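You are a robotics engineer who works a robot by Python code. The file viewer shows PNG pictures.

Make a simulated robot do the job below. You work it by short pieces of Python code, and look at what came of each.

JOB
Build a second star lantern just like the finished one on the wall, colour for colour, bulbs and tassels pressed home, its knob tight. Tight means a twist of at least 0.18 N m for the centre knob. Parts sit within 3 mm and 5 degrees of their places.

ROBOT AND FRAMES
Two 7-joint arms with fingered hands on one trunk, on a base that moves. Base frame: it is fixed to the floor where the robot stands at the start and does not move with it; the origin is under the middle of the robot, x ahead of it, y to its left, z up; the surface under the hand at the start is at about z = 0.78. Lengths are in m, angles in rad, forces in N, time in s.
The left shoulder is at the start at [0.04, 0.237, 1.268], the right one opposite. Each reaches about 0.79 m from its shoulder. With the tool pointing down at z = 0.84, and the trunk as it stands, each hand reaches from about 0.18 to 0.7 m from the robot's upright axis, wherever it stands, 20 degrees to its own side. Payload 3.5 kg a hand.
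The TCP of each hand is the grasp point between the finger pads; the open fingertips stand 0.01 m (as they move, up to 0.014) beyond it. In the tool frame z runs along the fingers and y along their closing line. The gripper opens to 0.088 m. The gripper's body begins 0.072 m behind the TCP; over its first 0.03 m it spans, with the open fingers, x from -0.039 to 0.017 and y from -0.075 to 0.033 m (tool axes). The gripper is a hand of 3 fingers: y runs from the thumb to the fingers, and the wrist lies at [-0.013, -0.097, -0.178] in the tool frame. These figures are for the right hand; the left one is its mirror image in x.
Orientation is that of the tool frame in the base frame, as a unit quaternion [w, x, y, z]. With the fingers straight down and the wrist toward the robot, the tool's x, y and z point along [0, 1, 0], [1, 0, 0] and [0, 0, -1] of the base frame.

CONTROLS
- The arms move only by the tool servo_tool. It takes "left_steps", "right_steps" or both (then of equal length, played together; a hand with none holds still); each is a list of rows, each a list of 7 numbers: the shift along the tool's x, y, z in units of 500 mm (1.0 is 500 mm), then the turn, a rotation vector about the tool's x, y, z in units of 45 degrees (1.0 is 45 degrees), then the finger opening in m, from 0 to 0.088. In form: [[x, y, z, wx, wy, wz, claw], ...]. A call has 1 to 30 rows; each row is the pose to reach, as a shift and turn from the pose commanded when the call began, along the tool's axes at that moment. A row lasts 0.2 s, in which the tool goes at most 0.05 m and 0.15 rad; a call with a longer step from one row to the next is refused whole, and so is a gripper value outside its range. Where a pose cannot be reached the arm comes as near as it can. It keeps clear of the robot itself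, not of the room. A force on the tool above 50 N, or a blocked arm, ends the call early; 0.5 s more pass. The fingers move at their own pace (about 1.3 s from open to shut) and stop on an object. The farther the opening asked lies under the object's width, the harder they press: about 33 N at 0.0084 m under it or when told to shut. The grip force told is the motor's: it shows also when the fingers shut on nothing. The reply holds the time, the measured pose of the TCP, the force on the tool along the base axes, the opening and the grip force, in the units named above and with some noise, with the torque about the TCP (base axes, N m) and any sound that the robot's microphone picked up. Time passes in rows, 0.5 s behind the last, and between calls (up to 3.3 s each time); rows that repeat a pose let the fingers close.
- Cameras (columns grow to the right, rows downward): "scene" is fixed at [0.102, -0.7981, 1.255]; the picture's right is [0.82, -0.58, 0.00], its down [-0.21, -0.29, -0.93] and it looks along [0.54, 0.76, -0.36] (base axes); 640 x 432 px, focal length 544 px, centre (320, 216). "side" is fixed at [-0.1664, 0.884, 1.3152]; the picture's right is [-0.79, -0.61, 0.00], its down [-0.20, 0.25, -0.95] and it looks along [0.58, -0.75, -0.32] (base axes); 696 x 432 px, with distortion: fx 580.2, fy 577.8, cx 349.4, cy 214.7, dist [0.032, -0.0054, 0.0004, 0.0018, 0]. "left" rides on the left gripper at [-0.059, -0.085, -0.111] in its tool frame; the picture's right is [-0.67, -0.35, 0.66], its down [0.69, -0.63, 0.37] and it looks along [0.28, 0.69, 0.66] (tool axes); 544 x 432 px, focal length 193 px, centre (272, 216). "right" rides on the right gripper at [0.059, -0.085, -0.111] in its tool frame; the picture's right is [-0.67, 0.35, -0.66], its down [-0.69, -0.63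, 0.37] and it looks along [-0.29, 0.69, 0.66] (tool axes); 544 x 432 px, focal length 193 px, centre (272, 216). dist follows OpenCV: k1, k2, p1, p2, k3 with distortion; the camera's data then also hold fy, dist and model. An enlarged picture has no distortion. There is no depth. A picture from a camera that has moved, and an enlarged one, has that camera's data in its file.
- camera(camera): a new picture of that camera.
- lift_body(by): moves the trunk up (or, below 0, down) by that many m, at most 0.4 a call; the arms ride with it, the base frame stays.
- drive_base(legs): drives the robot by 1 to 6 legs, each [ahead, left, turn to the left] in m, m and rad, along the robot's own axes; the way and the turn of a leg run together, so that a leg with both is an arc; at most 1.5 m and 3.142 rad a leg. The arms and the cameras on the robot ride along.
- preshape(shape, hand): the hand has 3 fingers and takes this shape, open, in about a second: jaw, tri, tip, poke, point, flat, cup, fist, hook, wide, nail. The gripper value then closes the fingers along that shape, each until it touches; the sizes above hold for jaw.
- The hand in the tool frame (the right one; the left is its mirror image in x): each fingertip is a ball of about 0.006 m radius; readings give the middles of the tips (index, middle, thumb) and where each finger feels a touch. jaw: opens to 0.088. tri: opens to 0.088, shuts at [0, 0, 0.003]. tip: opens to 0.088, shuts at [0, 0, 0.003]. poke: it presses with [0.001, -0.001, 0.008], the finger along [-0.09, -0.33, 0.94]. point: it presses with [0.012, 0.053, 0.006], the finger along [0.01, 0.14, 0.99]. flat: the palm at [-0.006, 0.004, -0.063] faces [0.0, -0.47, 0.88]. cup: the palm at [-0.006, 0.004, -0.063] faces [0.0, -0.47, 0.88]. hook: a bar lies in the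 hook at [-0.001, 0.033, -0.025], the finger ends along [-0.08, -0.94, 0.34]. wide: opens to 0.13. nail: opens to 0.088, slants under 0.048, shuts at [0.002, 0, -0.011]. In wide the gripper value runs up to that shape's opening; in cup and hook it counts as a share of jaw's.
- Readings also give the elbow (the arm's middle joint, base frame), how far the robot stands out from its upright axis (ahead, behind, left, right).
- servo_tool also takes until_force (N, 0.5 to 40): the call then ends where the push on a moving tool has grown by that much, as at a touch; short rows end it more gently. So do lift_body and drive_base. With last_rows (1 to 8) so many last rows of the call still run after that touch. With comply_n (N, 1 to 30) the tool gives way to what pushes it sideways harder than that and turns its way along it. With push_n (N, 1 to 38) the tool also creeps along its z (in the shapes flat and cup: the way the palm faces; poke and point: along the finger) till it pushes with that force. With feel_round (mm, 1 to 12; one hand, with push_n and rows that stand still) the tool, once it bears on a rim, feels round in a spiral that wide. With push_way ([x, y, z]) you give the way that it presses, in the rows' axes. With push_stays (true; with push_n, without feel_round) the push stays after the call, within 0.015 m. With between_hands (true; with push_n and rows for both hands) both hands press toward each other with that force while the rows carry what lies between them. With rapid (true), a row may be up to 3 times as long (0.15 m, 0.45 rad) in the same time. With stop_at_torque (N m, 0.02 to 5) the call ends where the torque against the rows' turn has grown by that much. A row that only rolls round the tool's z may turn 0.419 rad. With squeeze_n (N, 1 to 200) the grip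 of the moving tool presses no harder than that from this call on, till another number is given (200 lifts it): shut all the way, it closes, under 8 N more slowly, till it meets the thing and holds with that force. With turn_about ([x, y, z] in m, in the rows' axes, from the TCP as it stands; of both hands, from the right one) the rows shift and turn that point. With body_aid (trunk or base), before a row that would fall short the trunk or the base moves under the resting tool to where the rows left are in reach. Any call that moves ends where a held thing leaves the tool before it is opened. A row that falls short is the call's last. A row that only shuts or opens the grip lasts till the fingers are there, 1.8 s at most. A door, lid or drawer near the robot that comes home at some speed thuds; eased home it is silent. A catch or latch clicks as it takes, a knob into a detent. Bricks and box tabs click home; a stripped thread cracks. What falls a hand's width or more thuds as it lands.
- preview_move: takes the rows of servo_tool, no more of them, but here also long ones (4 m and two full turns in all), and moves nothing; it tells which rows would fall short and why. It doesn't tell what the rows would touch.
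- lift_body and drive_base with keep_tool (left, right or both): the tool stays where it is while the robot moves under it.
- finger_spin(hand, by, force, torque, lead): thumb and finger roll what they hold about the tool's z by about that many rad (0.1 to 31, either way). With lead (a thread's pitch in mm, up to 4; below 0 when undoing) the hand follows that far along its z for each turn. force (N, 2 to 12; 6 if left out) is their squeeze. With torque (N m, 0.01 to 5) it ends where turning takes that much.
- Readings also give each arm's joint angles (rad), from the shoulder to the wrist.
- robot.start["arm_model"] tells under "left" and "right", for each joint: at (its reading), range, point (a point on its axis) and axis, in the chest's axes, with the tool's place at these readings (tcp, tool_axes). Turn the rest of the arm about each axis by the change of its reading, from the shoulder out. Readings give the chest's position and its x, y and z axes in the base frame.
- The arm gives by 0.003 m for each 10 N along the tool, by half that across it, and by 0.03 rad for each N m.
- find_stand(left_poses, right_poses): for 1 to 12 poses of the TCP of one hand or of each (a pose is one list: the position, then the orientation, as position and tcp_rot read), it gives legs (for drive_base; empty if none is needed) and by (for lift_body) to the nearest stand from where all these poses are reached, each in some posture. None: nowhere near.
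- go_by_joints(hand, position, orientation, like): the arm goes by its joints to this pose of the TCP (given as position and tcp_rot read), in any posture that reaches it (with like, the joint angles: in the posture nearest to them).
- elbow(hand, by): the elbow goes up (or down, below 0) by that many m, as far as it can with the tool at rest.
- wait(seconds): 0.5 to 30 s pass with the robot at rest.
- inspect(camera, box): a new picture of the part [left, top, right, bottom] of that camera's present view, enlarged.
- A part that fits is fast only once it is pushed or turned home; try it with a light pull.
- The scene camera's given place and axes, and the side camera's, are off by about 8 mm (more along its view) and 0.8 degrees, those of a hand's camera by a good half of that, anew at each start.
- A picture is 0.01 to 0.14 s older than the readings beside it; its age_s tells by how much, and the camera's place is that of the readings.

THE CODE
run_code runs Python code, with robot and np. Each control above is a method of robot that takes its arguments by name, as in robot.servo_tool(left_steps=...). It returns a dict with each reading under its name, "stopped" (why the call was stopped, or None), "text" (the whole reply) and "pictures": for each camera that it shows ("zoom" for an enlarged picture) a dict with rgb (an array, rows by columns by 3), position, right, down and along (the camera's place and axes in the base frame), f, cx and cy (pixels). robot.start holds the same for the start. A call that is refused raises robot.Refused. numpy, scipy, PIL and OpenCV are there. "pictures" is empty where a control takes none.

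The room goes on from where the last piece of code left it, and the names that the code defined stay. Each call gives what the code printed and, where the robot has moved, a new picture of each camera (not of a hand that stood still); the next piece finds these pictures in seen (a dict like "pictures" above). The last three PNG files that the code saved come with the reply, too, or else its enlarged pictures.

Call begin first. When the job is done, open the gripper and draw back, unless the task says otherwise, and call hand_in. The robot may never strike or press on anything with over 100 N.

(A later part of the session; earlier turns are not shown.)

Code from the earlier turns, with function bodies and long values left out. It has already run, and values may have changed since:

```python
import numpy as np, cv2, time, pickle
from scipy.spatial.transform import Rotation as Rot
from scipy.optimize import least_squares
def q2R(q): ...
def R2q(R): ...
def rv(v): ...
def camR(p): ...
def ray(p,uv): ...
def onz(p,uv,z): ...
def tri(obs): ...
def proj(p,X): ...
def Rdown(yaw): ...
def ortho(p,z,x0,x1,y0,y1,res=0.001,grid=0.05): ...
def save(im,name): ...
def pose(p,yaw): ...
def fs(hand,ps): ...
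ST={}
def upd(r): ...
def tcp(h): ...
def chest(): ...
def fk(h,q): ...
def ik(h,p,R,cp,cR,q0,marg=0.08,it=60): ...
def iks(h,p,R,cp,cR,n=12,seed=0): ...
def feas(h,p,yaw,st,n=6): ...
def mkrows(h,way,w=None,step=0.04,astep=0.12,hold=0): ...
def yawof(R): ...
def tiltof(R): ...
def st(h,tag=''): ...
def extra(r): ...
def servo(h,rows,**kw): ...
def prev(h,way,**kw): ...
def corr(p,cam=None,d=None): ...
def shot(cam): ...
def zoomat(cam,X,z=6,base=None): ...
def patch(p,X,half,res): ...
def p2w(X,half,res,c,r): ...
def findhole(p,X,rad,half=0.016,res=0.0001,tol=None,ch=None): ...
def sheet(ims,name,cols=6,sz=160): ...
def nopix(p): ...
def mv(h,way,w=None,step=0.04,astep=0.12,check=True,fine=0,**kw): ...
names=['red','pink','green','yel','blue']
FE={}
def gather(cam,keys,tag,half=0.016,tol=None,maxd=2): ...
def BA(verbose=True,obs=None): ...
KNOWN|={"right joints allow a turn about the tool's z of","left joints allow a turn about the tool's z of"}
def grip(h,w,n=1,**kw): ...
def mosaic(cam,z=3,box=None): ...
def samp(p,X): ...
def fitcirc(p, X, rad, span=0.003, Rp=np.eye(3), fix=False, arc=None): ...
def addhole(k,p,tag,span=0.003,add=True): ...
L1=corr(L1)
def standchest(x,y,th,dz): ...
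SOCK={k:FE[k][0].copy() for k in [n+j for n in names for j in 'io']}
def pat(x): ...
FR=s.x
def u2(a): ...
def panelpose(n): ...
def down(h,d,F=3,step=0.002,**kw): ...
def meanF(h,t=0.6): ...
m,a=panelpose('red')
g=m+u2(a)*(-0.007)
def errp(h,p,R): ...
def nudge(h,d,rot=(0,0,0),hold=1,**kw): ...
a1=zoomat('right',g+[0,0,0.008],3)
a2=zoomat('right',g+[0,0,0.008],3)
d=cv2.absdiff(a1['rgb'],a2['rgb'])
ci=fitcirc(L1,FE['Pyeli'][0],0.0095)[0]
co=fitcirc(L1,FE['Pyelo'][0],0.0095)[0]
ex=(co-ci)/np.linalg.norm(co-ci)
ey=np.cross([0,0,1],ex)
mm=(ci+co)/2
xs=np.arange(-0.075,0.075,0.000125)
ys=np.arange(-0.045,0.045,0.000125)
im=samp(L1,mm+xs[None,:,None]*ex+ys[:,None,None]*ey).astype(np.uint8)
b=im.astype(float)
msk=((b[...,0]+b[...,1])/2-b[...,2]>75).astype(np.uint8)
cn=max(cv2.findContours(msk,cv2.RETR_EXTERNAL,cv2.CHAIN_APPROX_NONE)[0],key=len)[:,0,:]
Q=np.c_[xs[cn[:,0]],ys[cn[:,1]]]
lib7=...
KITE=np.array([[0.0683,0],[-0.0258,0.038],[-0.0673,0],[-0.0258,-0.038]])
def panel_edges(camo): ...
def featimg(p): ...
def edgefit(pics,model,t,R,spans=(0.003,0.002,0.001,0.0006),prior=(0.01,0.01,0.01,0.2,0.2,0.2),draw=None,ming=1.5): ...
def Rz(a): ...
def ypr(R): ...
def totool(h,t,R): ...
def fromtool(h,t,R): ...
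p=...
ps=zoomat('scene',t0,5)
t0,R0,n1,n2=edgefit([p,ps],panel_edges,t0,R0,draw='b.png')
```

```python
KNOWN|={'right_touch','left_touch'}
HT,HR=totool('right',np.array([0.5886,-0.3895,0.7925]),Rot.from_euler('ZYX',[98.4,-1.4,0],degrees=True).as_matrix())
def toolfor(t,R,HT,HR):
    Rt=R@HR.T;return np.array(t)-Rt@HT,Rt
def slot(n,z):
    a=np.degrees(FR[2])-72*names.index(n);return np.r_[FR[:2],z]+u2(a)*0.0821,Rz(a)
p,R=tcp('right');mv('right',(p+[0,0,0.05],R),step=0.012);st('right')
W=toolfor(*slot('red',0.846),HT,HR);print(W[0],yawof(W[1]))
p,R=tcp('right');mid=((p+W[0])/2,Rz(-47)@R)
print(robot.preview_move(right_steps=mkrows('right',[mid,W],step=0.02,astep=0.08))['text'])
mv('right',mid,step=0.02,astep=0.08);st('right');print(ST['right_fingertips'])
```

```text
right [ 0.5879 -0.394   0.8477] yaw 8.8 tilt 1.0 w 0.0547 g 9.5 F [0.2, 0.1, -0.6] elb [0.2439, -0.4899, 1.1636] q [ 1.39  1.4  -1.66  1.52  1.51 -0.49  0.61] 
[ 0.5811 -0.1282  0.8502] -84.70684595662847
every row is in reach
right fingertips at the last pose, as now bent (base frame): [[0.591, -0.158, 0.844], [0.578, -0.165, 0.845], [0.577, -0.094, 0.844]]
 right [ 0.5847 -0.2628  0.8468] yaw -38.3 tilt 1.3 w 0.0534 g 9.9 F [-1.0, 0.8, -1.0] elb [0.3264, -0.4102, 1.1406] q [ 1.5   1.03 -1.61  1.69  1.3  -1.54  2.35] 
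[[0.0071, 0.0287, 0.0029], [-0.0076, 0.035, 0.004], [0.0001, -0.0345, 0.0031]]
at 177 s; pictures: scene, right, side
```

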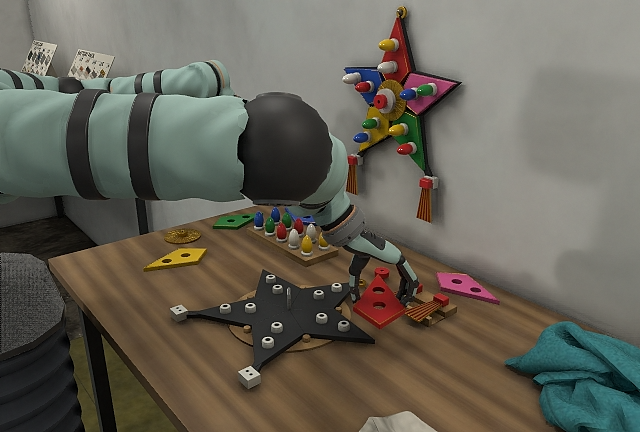

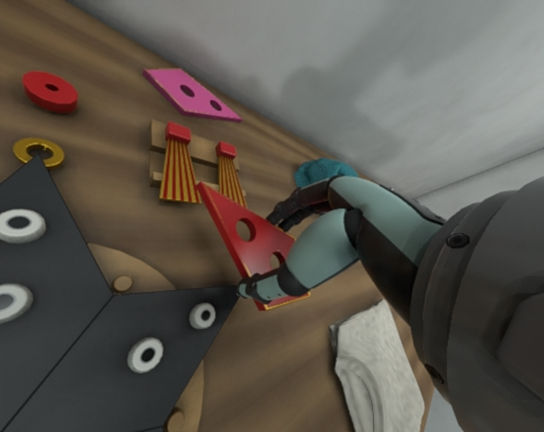

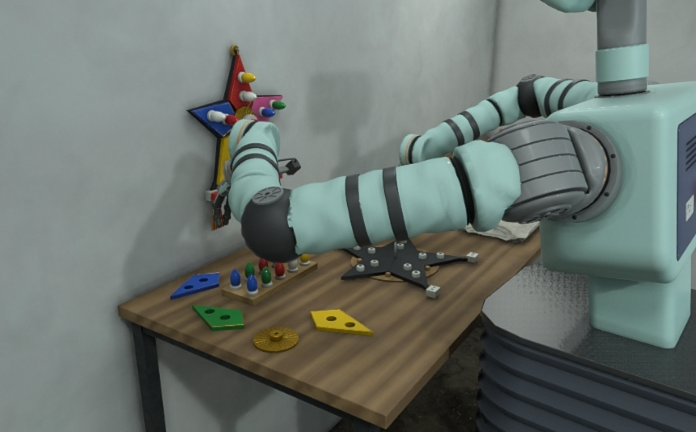

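```python
mv('right',W,step=0.02,astep=0.08);upd(robot.wait(seconds=0.5));st('right');print(ST['right_fingertips'])
t0,R0=fromtool('right',HT,HR)
p=zoomat('right',t0,3);ps=zoomat('scene',t0-[0,0,0.015],4)
t0,R0,n1,n2=edgefit([p,ps],panel_edges,t0,R0,spans=(0.008,0.006,0.004,0.003,0.002,0.001,0.0006),draw='b.png');print(t0,ypr(R0),n1,n2)
```

```text
right [ 0.5816 -0.1268  0.8496] yaw -84.7 tilt 1.5 w 0.0517 g 10.4 F [-0.1, 0.3, -0.1] elb [0.3793, -0.1982, 1.1776] q [ 1.89  0.34 -2.13  1.07  2.31 -1.77  3.03] 
[[0.0083, 0.0284, 0.0037], [-0.0072, 0.0342, 0.0027], [-0.0008, -0.0346, 0.0025]]
[ 0.5843 -0.1258  0.8476] [ 4.6  -0.11 -0.43] 146.0 315
at 180 s; pictures: scene, right, side, b.png
```

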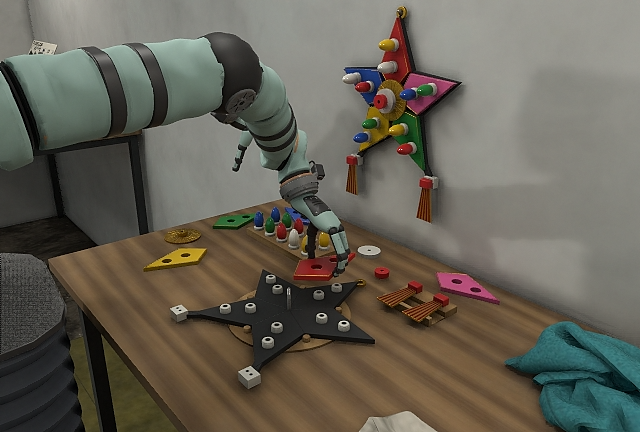

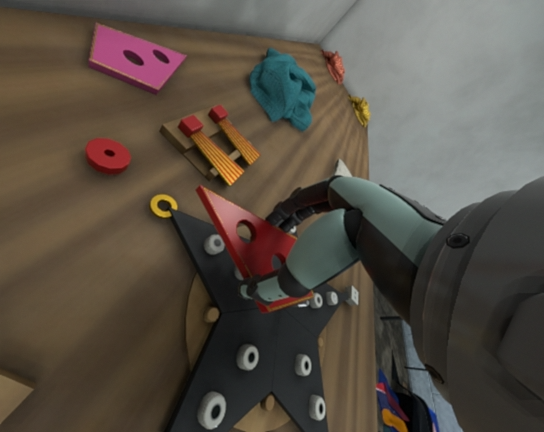

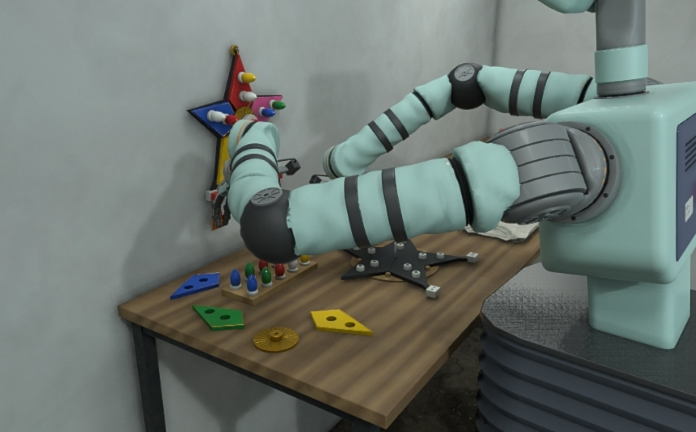

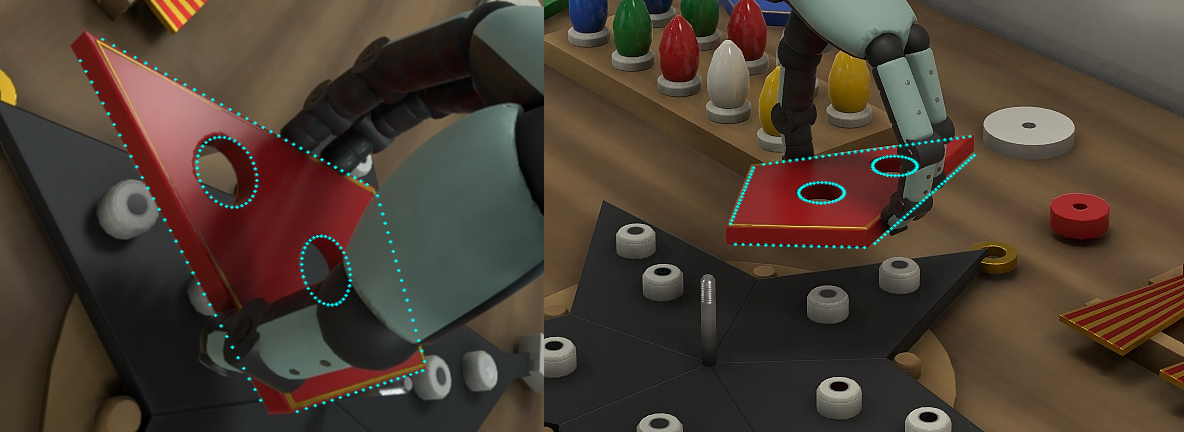

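```python
lib8=r'''
def applyreg(p,x,c):
    q={k:v for k,v in p.items() if k!='raw'};R=rv(x[3:]);q['position']=c+R@(p['position']-c)+x[:3]
    for k in('right','down','along'): q[k]=R@p[k]
    return q
def reg(h,keys,verbose=True,maxd=0.3):
    b=shot(h);ob=[];c=tcp(h)[0]
    for k in keys:
        X,rad=FE[k]
        if np.linalg.norm(X-b['position'])>maxd: continue
        p=zoomat(h,X,6,b)
        if p is None: continue
        W,im=findhole(p,X,rad,0.01,tol=0.004)
        if W is not None: ob.append((k,X,W,p['position']))
    if not ob: 
        if verbose: print('reg: nothing seen')
        return lambda p:p
    def res(x):
        R=rv(x[3:]);r=[]
        for k,X,W,o in ob:
            o2=c+R@(o-c)+x[:3];d=R@(W-o);d/=np.linalg.norm(d);r+=list(np.cross(X-o2,d)/0.00015)
        r=np.array(r);return np.r_[np.sign(r)*np.sqrt(np.log1p(r*r/4)*4),x[:3]/0.001,x[3:]/0.003]
    x=least_squares(lambda x:res(x+0),np.r_[np.median([X-W for k,X,W,o in ob],0),0,0,0],x_scale=.001).x
    if verbose: print('reg',[k for k,*_ in ob],np.round(x[:3]*1000,2),np.round(np.degrees(x[3:]),2))
    f=lambda p:applyreg(p,x,c);f.x=x
    return f
'''
open('lib8.py','w').write(lib8); exec(lib8)
SK=list(SOCK)
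for k,xy in zip(SK,pat(FR)): FE[k]=(np.r_[xy,0.8012],0.0035)
def measpanel(h,t0,R0,cams=('scene',),spans=(0.005,0.003,0.002,0.001,0.0006)):
    f=reg(h,SK);pics=[f(zoomat(h,t0,3))]+[zoomat(c,t0,5) for c in cams]
    t,R,n1,n2=edgefit(pics,panel_edges,t0,R0,spans=spans,draw='b.png');print('panel',t,ypr(R),n1,n2);return t,R
t0,R0=measpanel('right',t0,R0)
HT,HR=totool('right',t0,R0)
W=toolfor(*slot('red',0.8135),HT,HR);mv('right',W,step=0.012);upd(robot.wait(seconds=0.5));st('right')
t0,R0=measpanel('right',*fromtool('right',HT,HR));print(slot('red',0.8135)[0])
```

```text
reg ['redo', 'greeni', 'yeli', 'yelo', 'bluei', 'blueo'] [-1.82  0.48  0.35] [-0.03  0.03 -0.07]
panel [ 0.5832 -0.1254  0.8477] [ 4.7  -0.19 -0.75] 141.0 312
 right [ 0.5844 -0.131   0.8173] yaw -84.6 tilt 1.4 w 0.0514 g 9.9 F [0.3, -0.2, 0.0] elb [0.3809, -0.1964, 1.1504] q [ 1.81  0.3  -2.13  0.99  2.26 -1.73  2.99] 
reg ['pinko', 'greeno', 'yeli', 'bluei'] [-2.07  0.42 -0.37] [-0.14  0.03 -0.02]
panel [ 0.5861 -0.129   0.8138] [3.68 0.83 0.28] 147.0 315
[ 0.5857 -0.1287  0.8135]
at 182 s; pictures: scene, right, side, b.png
```

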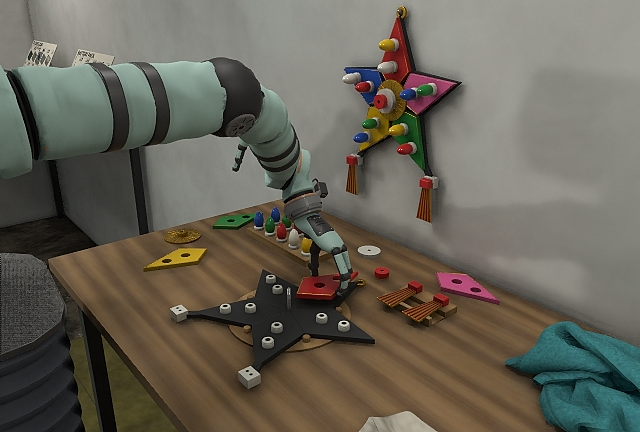

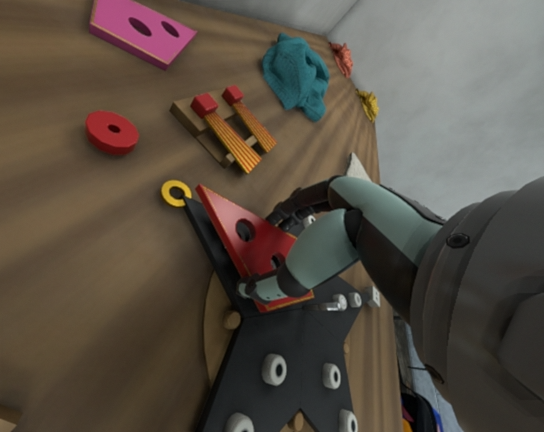

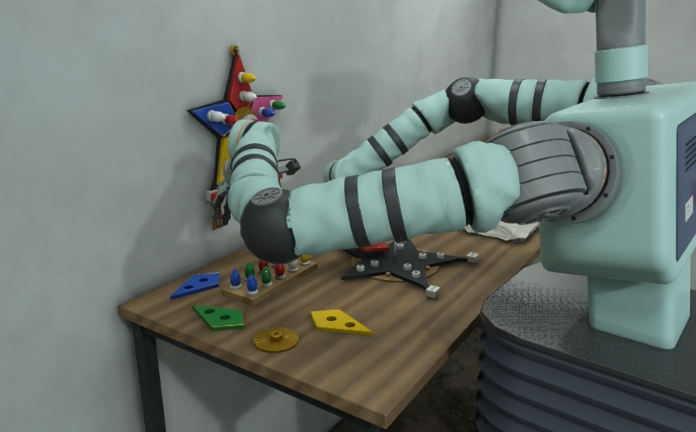

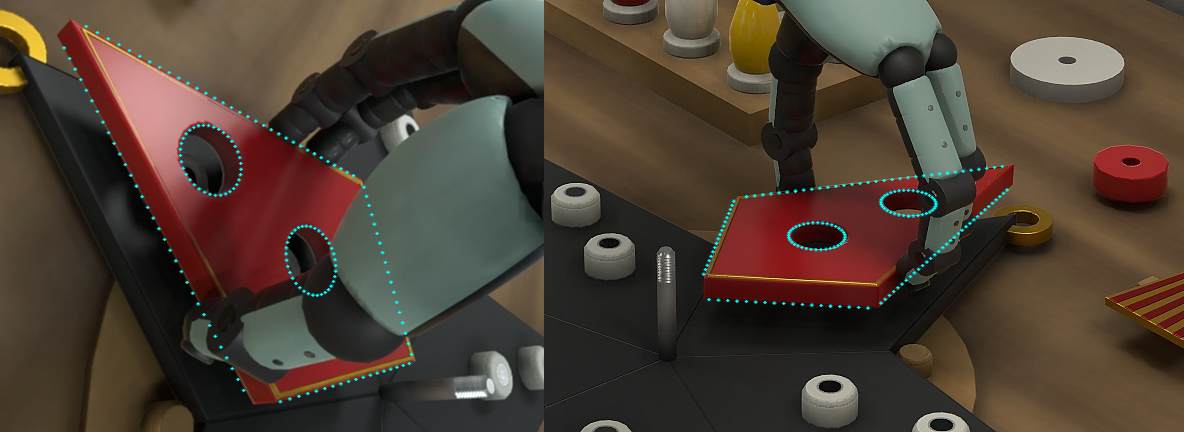

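```python
p,R=tcp('right')
servo('right',mkrows('right',[(p+[-0.0003,0.0003,-0.002],Rz(0.7)@R),(p+[-0.0003,0.0003,-0.018],Rz(0.7)@R)],step=0.001),until_force=2.5)
print(meanF('right'));st('right')
t0,R0=measpanel('right',*fromtool('right',HT,HR))
```

```text
> stopped in row 19 (right hand): the force on the tool changed by as much as was asked; the commanded pose now lies on the row's line, as far along as the tool got
[ 0.17 -0.08  0.41]
 right [ 0.5829 -0.1296  0.8013] yaw -84.2 tilt 1.4 w 0.0514 g 9.7 F [0.5, 0.1, 0.2] elb [0.3803, -0.1912, 1.1387] q [ 1.78  0.28 -2.13  0.96  2.23 -1.71  2.98] 
reg ['redo', 'greeno', 'yeli', 'bluei'] [-1.79 -0.09  0.17] [0.04 0.01 0.  ]
panel [ 0.5859 -0.1281  0.7993] [ 4.    0.26 -0.03] 142.0 313
at 187 s; pictures: scene, right, side, b.png
```

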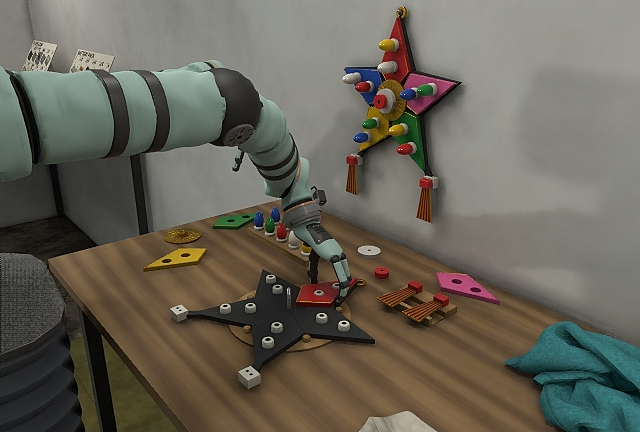

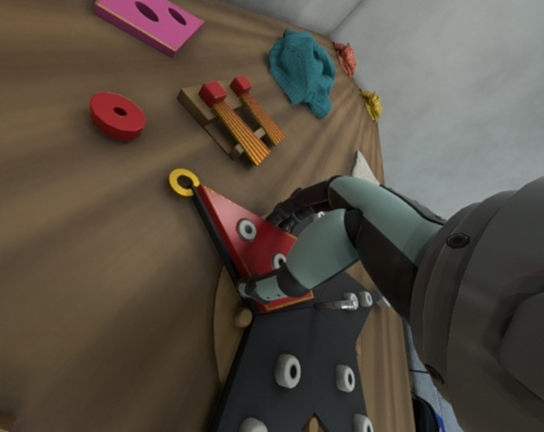

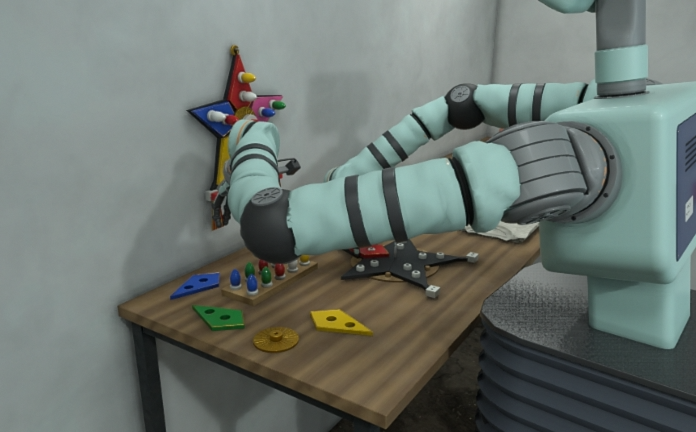

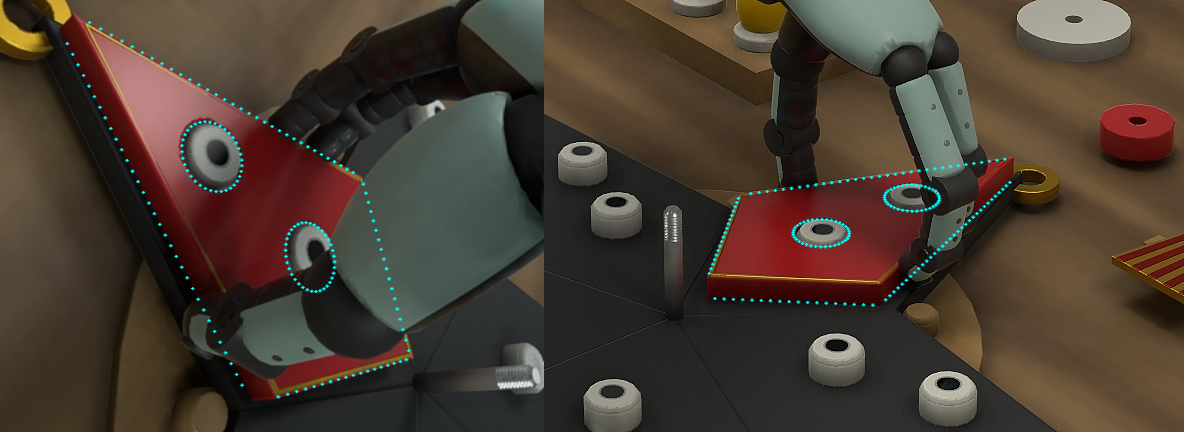

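```python
grip('right',0.072,2);st('right')
p,R=tcp('right');mv('right',(p+[0,0,0.07],R),step=0.02)
mv('right',[([0.58,-0.25,0.90],-30),([0.55,-0.36,0.92],5)]);st('right')
def checkpanel(n,cams=('scene',)):
    out=[]
    for c in cams:
        for j in 'io':
            X=FE[n+j][0].copy();X[2]=0.7992;p=zoomat(c,X,6);W,_=findhole(p,FE[n+j][0],0.0035,0.01);out.append(p['rgb']) if j=='i' else None
            print(c,n+j,'socket off',None if W is None else np.round((W-FE[n+j][0])*1000,2))
    return out
save(np.hstack(checkpanel('red')),'a.png')
```

```text
right [ 0.5829 -0.1296  0.8013] yaw -84.0 tilt 1.4 w 0.0714 g 0.0 F [-0.7, 0.4, -0.3] elb [0.3803, -0.1912, 1.1387] q [ 1.78  0.28 -2.13  0.96  2.23 -1.71  2.98] 
 right [ 0.551  -0.36    0.9192] yaw 4.9 tilt 0.4 w 0.0714 g 0.1 F [0.7, 0.3, -0.1] elb [0.2184, -0.4872, 1.2369] q [ 1.9   1.52 -2.1   1.83  1.41 -0.59  1.01] 
scene redi socket off [ 0.1  -0.06  0.  ]
scene redo socket off [ 0.12 -0.1   0.  ]
at 194 s; pictures: scene, right, side, a.png
```

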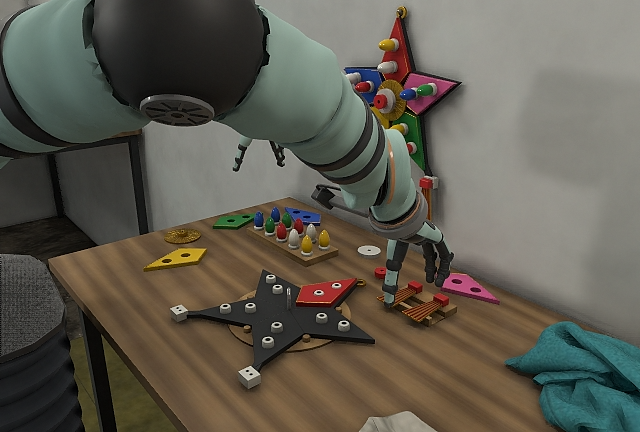

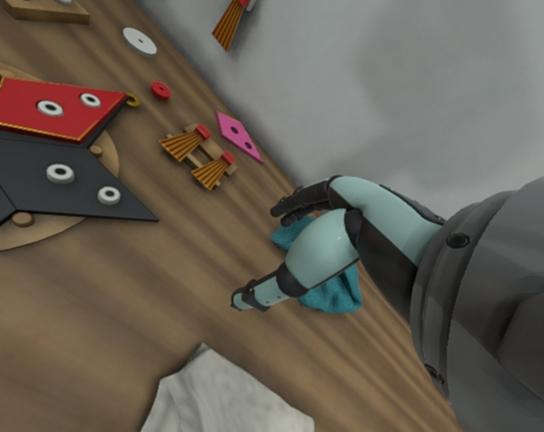

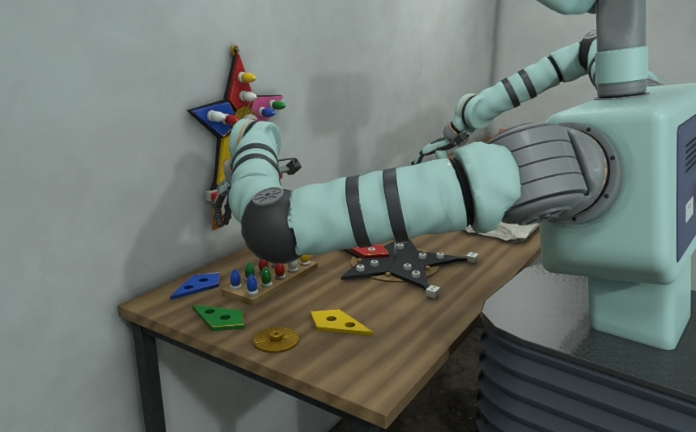

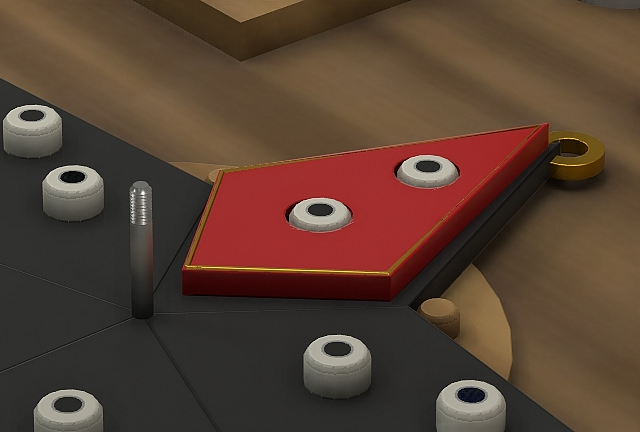

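```python
def Rg(yaw,tilt=-1.0): return Rdown(np.radians(yaw))@rv([np.radians(tilt),0,0])
def pickpanel(h,m,a,yaw,w=0.078,off=-0.0075,zpre=0.835):
    g=m+u2(a)*off;Rt=Rg(yaw)
    mv(h,([g[0],g[1],zpre],Rt),w=w,step=0.03)
    mv(h,([g[0],g[1],0.803],Rt),step=0.015);upd(robot.wait(seconds=0.5))
    p=zoomat(h,m,3);t,R,n1,n2=edgefit([p],panel_edges,np.r_[m[:2],0.7872],Rz(a),prior=(0.01,0.01,0.0002,0.002,0.002,0.2),draw='a.png')
    print('seen',t,ypr(R),n1,n2,'exp',m,a)
    a2=a+((ypr(R)[0]-a+180)%360-180);g=t+u2(a2)*off;Rt=Rg(yaw+a2-a)
    mv(h,([g[0],g[1],0.796],Rt),step=0.005)
    down(h,0.012,F=2.5,step=0.001);st(h,'touch')
    if not 0.787<tcp(h)[0][2]<0.793: print('unexpected height');return None
    servo(h,[[0,0,0,0,0,0,w]]*6,push_n=4);print(ST.get(h+'_touch'),ST.get(h+'_mean force'))
    servo(h,[[0,0,0,0,0,0,0.045]]*4,squeeze_n=10);st(h,'shut');print(ST.get(h+'_touch'))
    HT,HR=totool(h,t+[0,0,-0.001],R)
    p,R=tcp(h);mv(h,(p+[0,0,0.012],R),step=0.003);upd(robot.wait(seconds=1));st(h,'lift');print(ST.get(h+'_touch'))
    return HT,HR
upd(robot.preshape(shape='tri',hand='left'))
m,a=panelpose('yel');print(m,a)
mv('left',([0.48,0.17,0.90],-60),w=0.078);st('left')
W1=(np.r_[m[:2],0.80],Rg(a+90));W2=(slot('yel',0.85)[0],Rg(-121))
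print(robot.preview_move(left_steps=mkrows('left',[W1,W2]))['text'])
HT,HR=pickpanel('left',m,a,a+90)
t0,R0=fromtool('left',HT,HR)
pics=[zoomat('left',t0,3),zoomat('scene',t0,6)]
t0,R0,n1,n2=edgefit(pics,panel_edges,t0,R0,draw='b.png');print(t0,ypr(R0),n1,n2)
```

```text
[0.4255 0.1581 0.7877] -174.14888582247664
 left [0.481  0.1704 0.8993] yaw -59.9 tilt 0.1 w 0.0774 g 0.2 F [-0.2, -0.2, 0.2] elb [0.2451, 0.4715, 1.0521] q [ 0.89  1.12 -0.7   1.98  1.74 -1.24  0.22] 
every row is in reach
left fingertips at the last pose, as now bent (base frame): [[0.404, -0.13, 0.849], [0.415, -0.137, 0.849], [0.456, -0.056, 0.848]]
seen [0.4256 0.1579 0.7869] [-174.13    0.03    0.05] 117.0 148 exp [0.4255 0.1581 0.7877] -174.14888582247664
   > stopped in row 9 (left hand): the force on the tool changed by as much as was asked; the commanded pose now lies on the row's line, as far along as the tool got
touch left [0.4331 0.1578 0.789 ] yaw -84.5 tilt 1.1 w 0.0773 g 0.0 F [0.7, -0.5, 2.7] elb [0.2258, 0.4554, 0.9881] q [ 0.7   0.97 -0.75  1.86  1.82 -1.21 -0.42] STOP stopped in row 9 (left hand): the force on the tool changed by as much as was asked; the commanded pose now lies on the row's line, as far along as the tool got
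[None, [0.0088, 0.0471, 0.0099], [0.0, -0.0466, 0.0074]] [-0.07, -0.28, 3.4]
shut left [0.4334 0.1578 0.7895] yaw -84.5 tilt 0.6 w 0.0562 g 9.1 F [0.5, 0.5, 5.5] elb [0.2273, 0.4554, 0.9845] q [ 0.7   0.97 -0.76  1.85  1.83 -1.22 -0.42] 
[[-0.0053, 0.0266, 0.0027], [0.0093, 0.0323, 0.0058], [-0.0004, -0.035, 0.0046]]
lift left [0.4331 0.1588 0.7985] yaw -84.5 tilt 0.6 w 0.0544 g 9.8 F [0.1, 0.9, -1.0] elb [0.229, 0.4558, 0.9951] q [ 0.71  0.99 -0.75  1.88  1.84 -1.23 -0.39] 
[[-0.0061, 0.027, 0.0029], [0.0076, 0.0321, 0.0034], [0.0011, -0.0319, 0.0029]]
[0.4248 0.1589 0.7948] [-174.32    3.22    3.67] 76.0 223
at 208 s; pictures: scene, left, side, a.png, b.png
```

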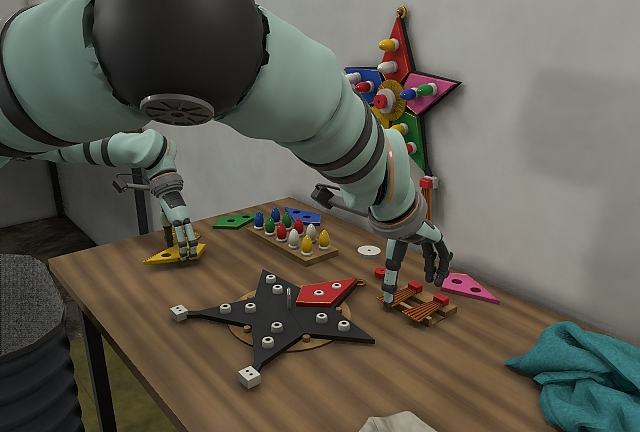

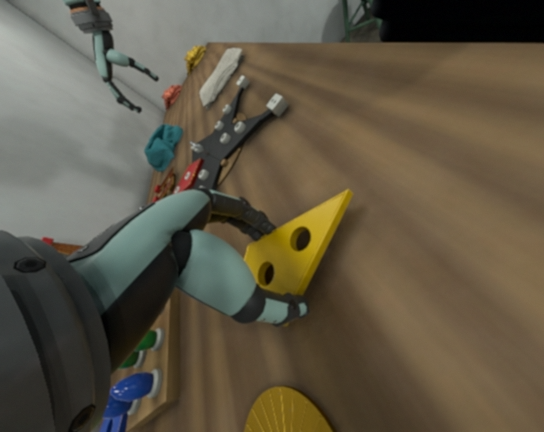

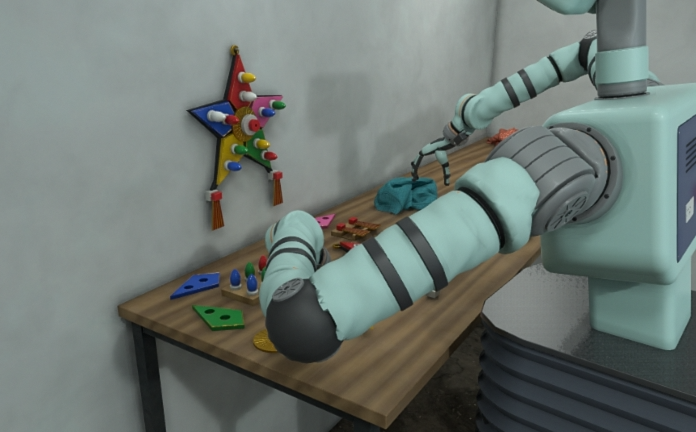

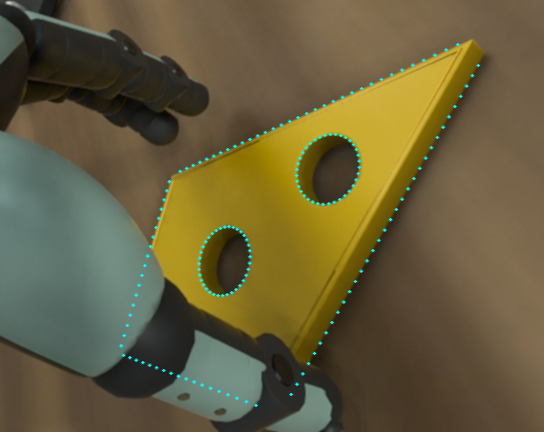

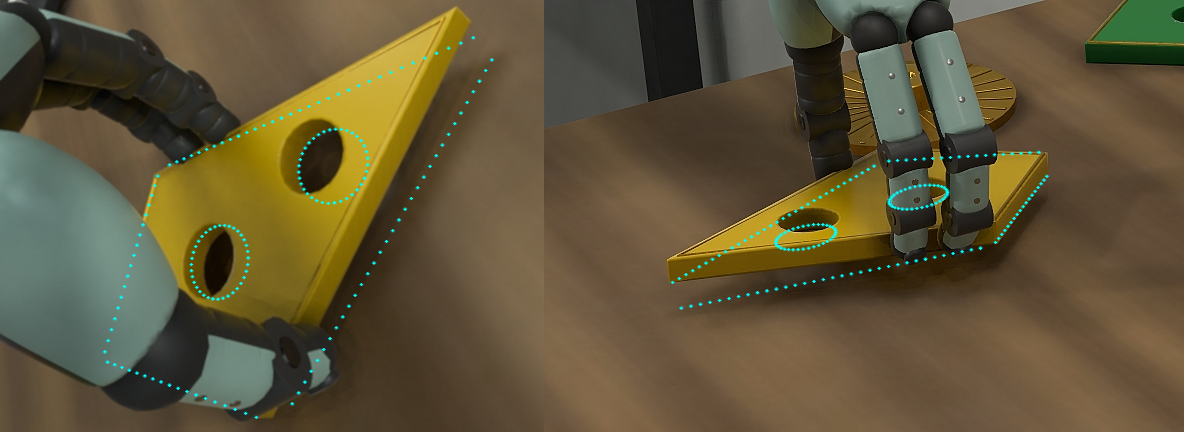

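```python
lib9=r'''
def fitpanel(pics,t0,R0,draw='b.png',dz=(-0.003,0,0.003,0.006),prior=(0.01,0.01,0.01,0.1,0.1,0.2)):
    for p in pics:
        p.pop('_F',None);featimg(p)
        P=np.array([[x,y,0] for x in(-0.04,-0.033,0,0.035,0.042) for y in(-0.004,0,0.004)]+[[x,y,0] for x in(-0.025,0,0.015) for y in(-0.016,0.016)])@R0.T+t0
        col=samp(p,P);ch=col/(col.sum(1,keepdims=True)+10);sat=ch.max(1)-ch.min(1);c=np.median(ch[sat>=np.percentile(sat,50)],0)
        a=cv2.GaussianBlur(p['rgb'].astype(np.float32),(0,0),0.7);d=np.linalg.norm(a/(a.sum(2,keepdims=True)+10)-c,axis=2)
        s=0.5*np.linalg.norm(c-np.array([0.42,0.34,0.24]))
        lk=(100/(1+np.exp((d-s)/(0.25*s)))).astype(np.float32)
        p['_F']=(p['_F'][0],np.dstack([lk,0*lk,0*lk]))
    best=None
    for z in dz:
        r=edgefit(pics,panel_edges,t0+[0,0,z],R0,spans=(0.004,0.0025,0.0015,0.0008),prior=prior)
        if best is None or r[2]>best[2]: best=r
    return edgefit(pics,panel_edges,best[0],best[1],spans=(0.001,0.0006),prior=prior,draw=draw)
def measpanel(h,t0,R0,cams=('scene',),doreg=True):
    f=reg(h,SK) if doreg else (lambda p:p);pics=[f(zoomat(h,t0,3))]+[zoomat(c,t0,6) for c in cams]
    t,R,n1,n2=fitpanel(pics,t0,R0);print('panel',t,ypr(R),n1,n2);return t,R
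'''
open('lib9.py','w').write(lib9); exec(lib9)
t0,R0=measpanel('left',*fromtool('left',HT,HR),doreg=False)
```

```text
panel [0.4262 0.1578 0.7993] [-172.41   -1.87    0.12] 142.0 287
at 208 s; pictures: b.png
```

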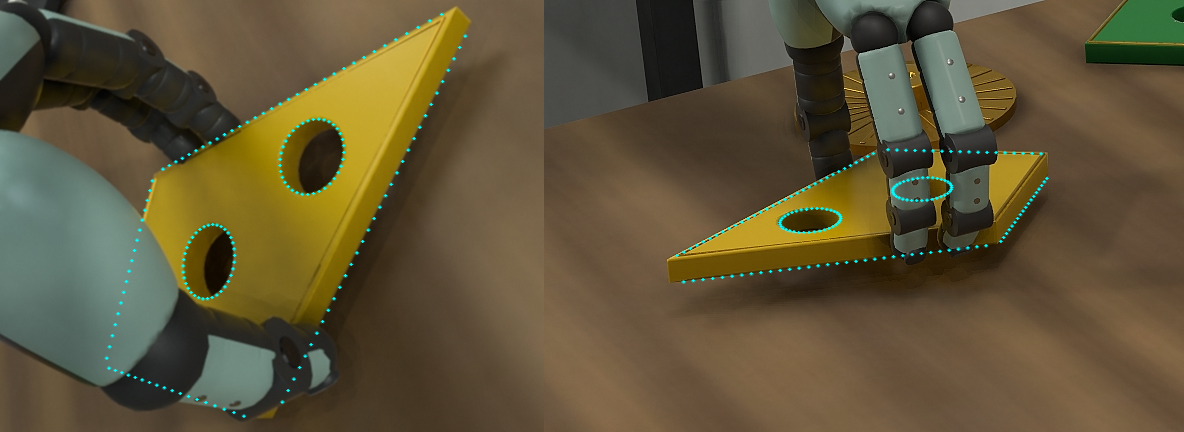

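```python
def hoverpanel(h,n,HT,HR,via=None,cams=('scene',),z=0.848):
    p,R=tcp(h);mv(h,([p[0],p[1],z+0.002],R),step=0.015)
    W=toolfor(*slot(n,z),HT,HR)
    mv(h,(via or [])+[W],step=0.025,astep=0.08)
    W=toolfor(*slot(n,0.8185),HT,HR);mv(h,W,step=0.012);upd(robot.wait(seconds=0.5));st(h)
    t0,R0=measpanel(h,*fromtool(h,HT,HR),cams=cams);print('slot',slot(n,0.8185)[0],ypr(slot(n,0)[1]))
    HT,HR=totool(h,t0,R0)
    W=toolfor(*slot(n,0.8125),HT,HR);mv(h,W,step=0.004);upd(robot.wait(seconds=0.5));st(h)
    t0,R0=measpanel(h,*fromtool(h,HT,HR),cams=cams)
    return totool(h,t0,R0)
HT,HR=totool('left',t0,R0)
HT,HR=hoverpanel('left','yel',HT,HR)
```

```text
left [ 0.4403 -0.0963  0.8198] yaw -123.2 tilt 2.1 w 0.0547 g 9.7 F [0.0, -0.5, -0.3] elb [0.3451, 0.2298, 0.9969] q [ 1.22  0.27 -1.    1.27  2.02 -1.53 -0.68] 
reg ['redi', 'pinki', 'pinko', 'bluei'] [-0.51  0.72  0.13] [-0.06 -0.    0.01]
panel [ 0.437  -0.0904  0.8178] [147.62   0.82   0.07] 168.0 287
slot [ 0.4336 -0.0933  0.8185] [148.91   0.     0.  ]
 left [ 0.4384 -0.0973  0.8141] yaw -121.9 tilt 1.0 w 0.0538 g 10.0 F [0.0, -0.4, -0.3] elb [0.3465, 0.2306, 0.9928] q [ 1.22  0.26 -1.01  1.25  2.01 -1.52 -0.65] 
reg ['redi', 'pinki', 'pinko', 'bluei'] [-1.4  -0.26  0.03] [-0.04  0.   -0.08]
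panel [ 0.4335 -0.094   0.8125] [149.32  -0.27  -0.35] 157.0 279
at 216 s; pictures: scene, left, side, b.png
```

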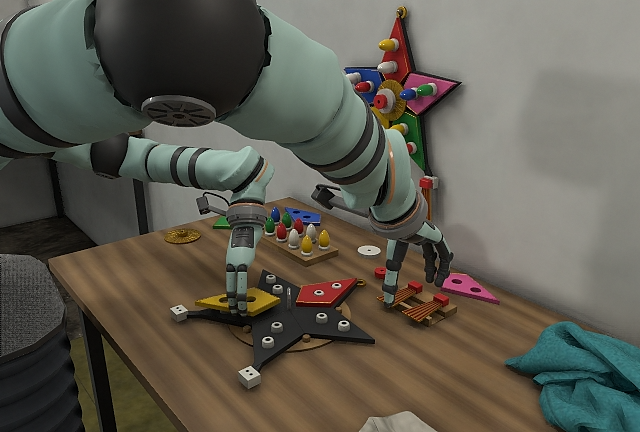

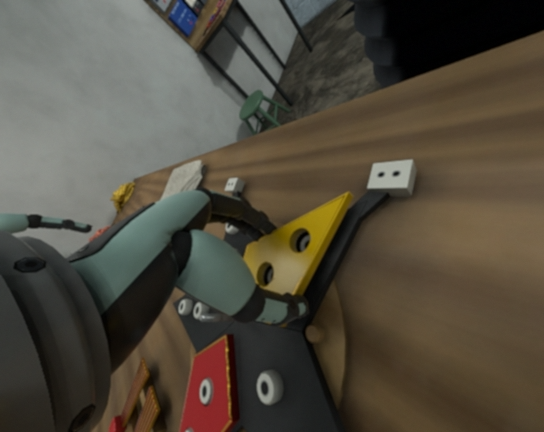

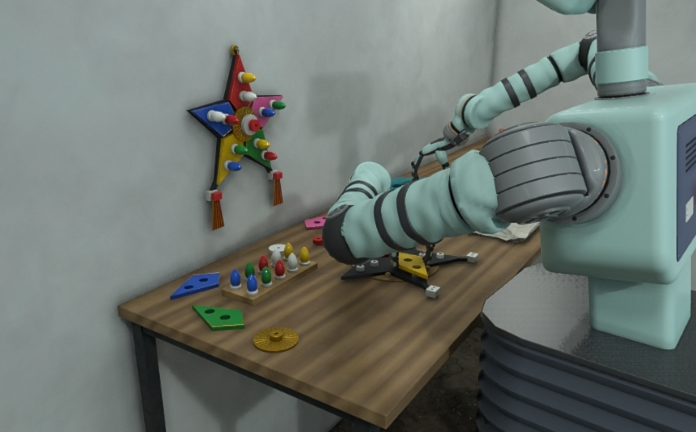

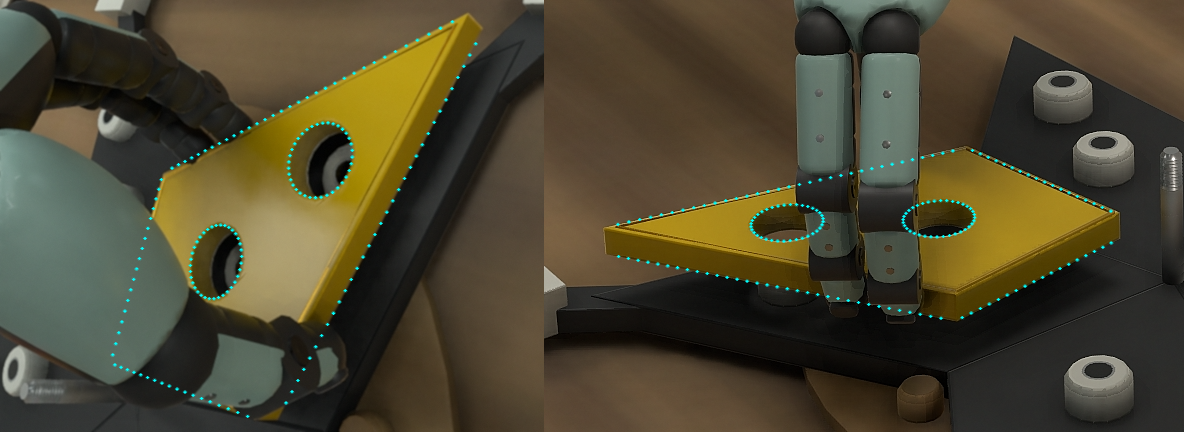

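```python
def seatpanel(h,n,HT,HR,cams=('scene',)):
    W1=toolfor(*slot(n,0.8105),HT,HR);W2=toolfor(*slot(n,0.795),HT,HR)
    servo(h,mkrows(h,[W1,W2],step=0.001),until_force=2.5);print(meanF(h));st(h)
    t,R=measpanel(h,*fromtool(h,HT,HR),cams=cams)
    if t[2]>0.8015: print('NOT SEATED');return False
    grip(h,0.072,2);p,R=tcp(h);mv(h,(p+[0,0,0.07],R),step=0.02);return True
if seatpanel('left','yel',HT,HR):
    mv('left',([0.48,0.10,0.90],-60));st('left')
    save(np.hstack(checkpanel('yel')),'a.png')
```

```text
> stopped in row 17 (left hand): the force on the tool changed by as much as was asked; the commanded pose now lies on the row's line, as far along as the tool got
[ 0.08  0.09 -0.23]
 left [ 0.4391 -0.097   0.8006] yaw -122.3 tilt 1.3 w 0.0546 g 9.8 F [-0.1, 0.7, -0.4] elb [0.3418, 0.2278, 0.9893] q [ 1.2   0.24 -1.02  1.23  1.99 -1.5  -0.69] 
reg ['redi', 'pinki', 'pinko', 'yeli', 'yelo', 'bluei'] [0.42 0.24 0.57] [-0.13 -0.02  0.06]
panel [ 0.4333 -0.0931  0.7995] [150.62  -0.1    0.07] 150.0 284
 left [0.479  0.1    0.9012] yaw -60.2 tilt 0.1 w 0.0718 g 0.1 F [-0.6, 0.3, 0.5] elb [0.2871, 0.4366, 1.048] q [ 1.06  0.99 -0.87  1.98  1.61 -1.24  0.42] 
scene yeli socket off [0.19 0.21 0.  ]
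scene yelo socket off [0.2  0.31 0.  ]
at 225 s; pictures: scene, left, side, b.png, a.png
```

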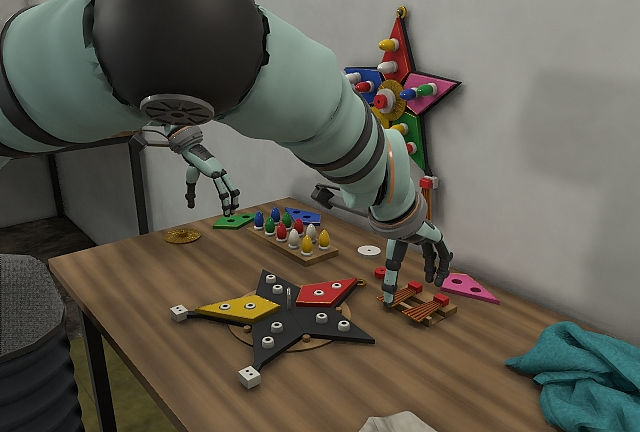

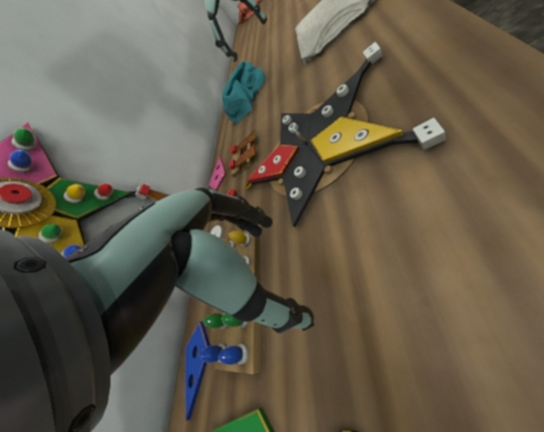

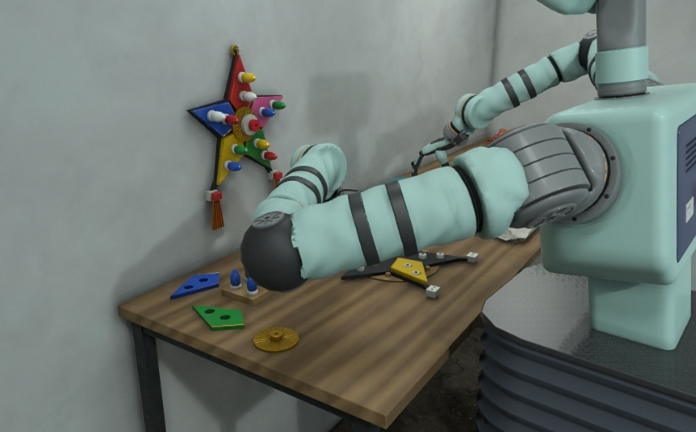

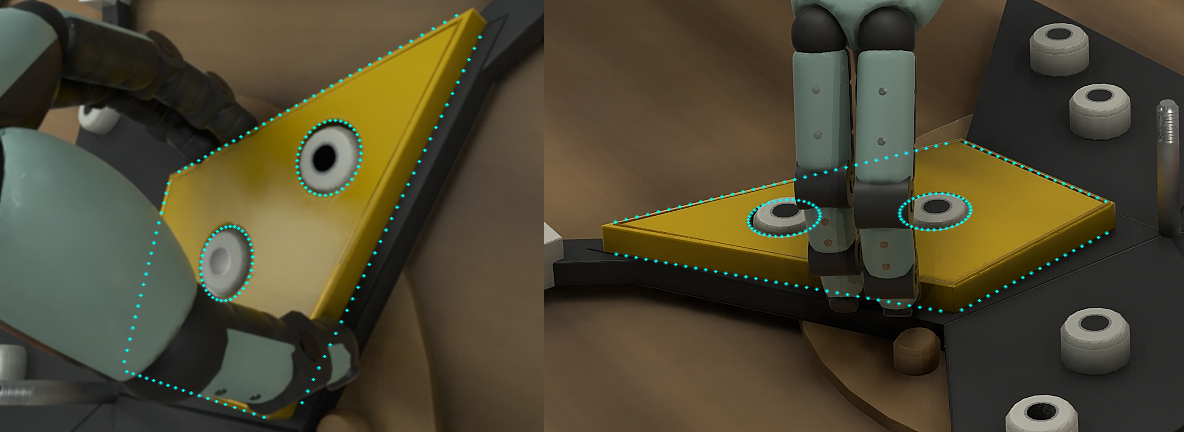

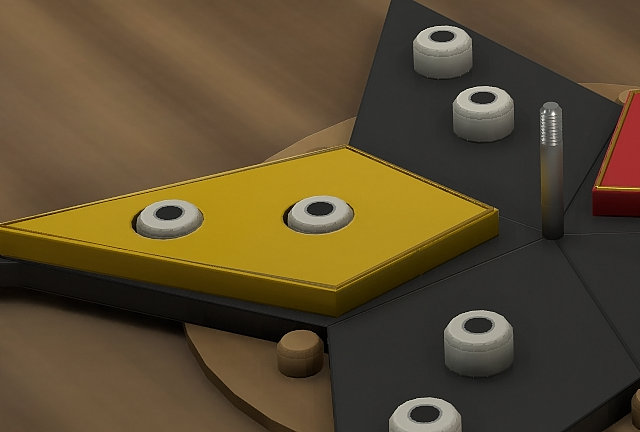

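```python
def pv(h,way):
    W=[(np.array(p,float),Rg(y) if np.isscalar(y) else y) for p,y in way]
    rows=mkrows(h,W,step=0.15,astep=0.45)
    t=robot.preview_move(**{h+'_steps':rows})['text'].split('\n')[0];print(len(rows),t)
m,a=panelpose('green');g=m+u2(a)*-0.0075;print(m,a)
sg=slot('green',0.85)[0]
pv('left',[([0.55,0.2,0.88],10),([g[0],g[1],0.85],a+90),([g[0],g[1],0.79],a+90)])
pv('left',[([0.55,0.2,0.88],10),([g[0],g[1],0.85],a+90),([g[0],g[1],0.79],a+90),([g[0],g[1],0.85],a+90),([0.48,0.1,0.85],20),(sg,-49),(sg-[0,0,0.05],-49)])
pv('left',[([g[0],g[1],0.85],a-90),([g[0],g[1],0.79],a-90)])
pv('left',[(sg,-49),(sg-[0,0,0.05],-49)])
```

```text
[0.6208 0.2769 0.7877] 4.44468845111939
8 every row is in reach
16 every row is in reach
3 every row is in reach
3 every row is in reach
at 225 s; pictures: scene, side
```

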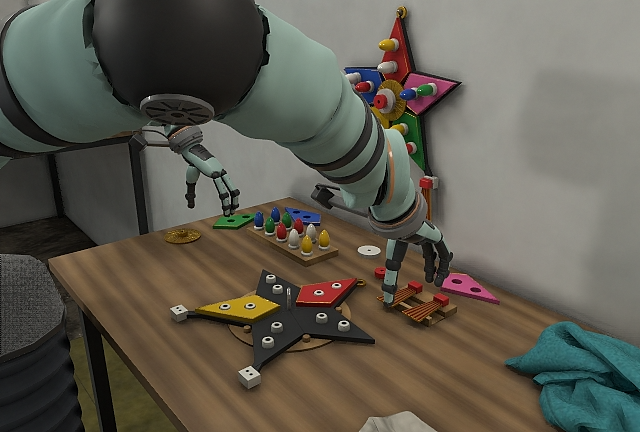

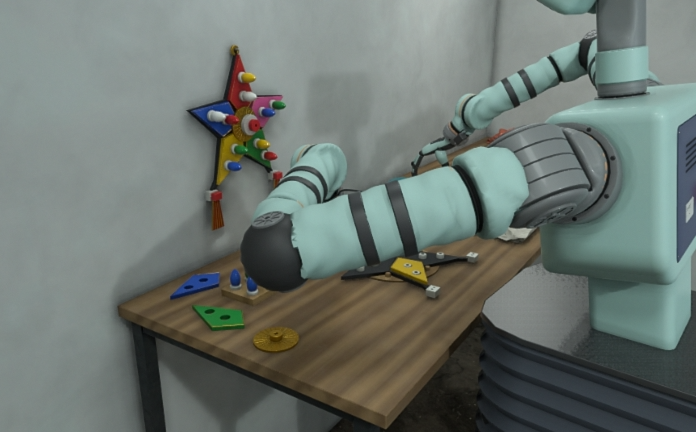

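```python
mv('left',[([0.55,0.2,0.90],10),([g[0],g[1],0.88],Rg(a+90))],w=0.078);st('left')
mv('left',([g[0],g[1],0.84],Rg(a+90)));st('left')
save(zoomat('scene',[0.63,0.22,0.86],3)['rgb'],'a.png')
```

```text
left [0.614  0.2786 0.8783] yaw 94.8 tilt 0.9 w 0.0778 g 0.0 F [0.6, 0.2, -0.2] elb [0.3698, 0.3124, 1.1571] q [ 1.69  0.7  -1.78  1.04  2.08 -2.01  3.02] 
 left [0.614  0.2742 0.8409] yaw 94.2 tilt 1.1 w 0.0778 g 0.0 F [-0.2, -0.8, 0.6] elb [0.373, 0.3005, 1.1327] q [ 1.62  0.64 -1.77  0.99  2.   -1.95  2.99]
at 231 s; pictures: scene, left, side, a.png
```

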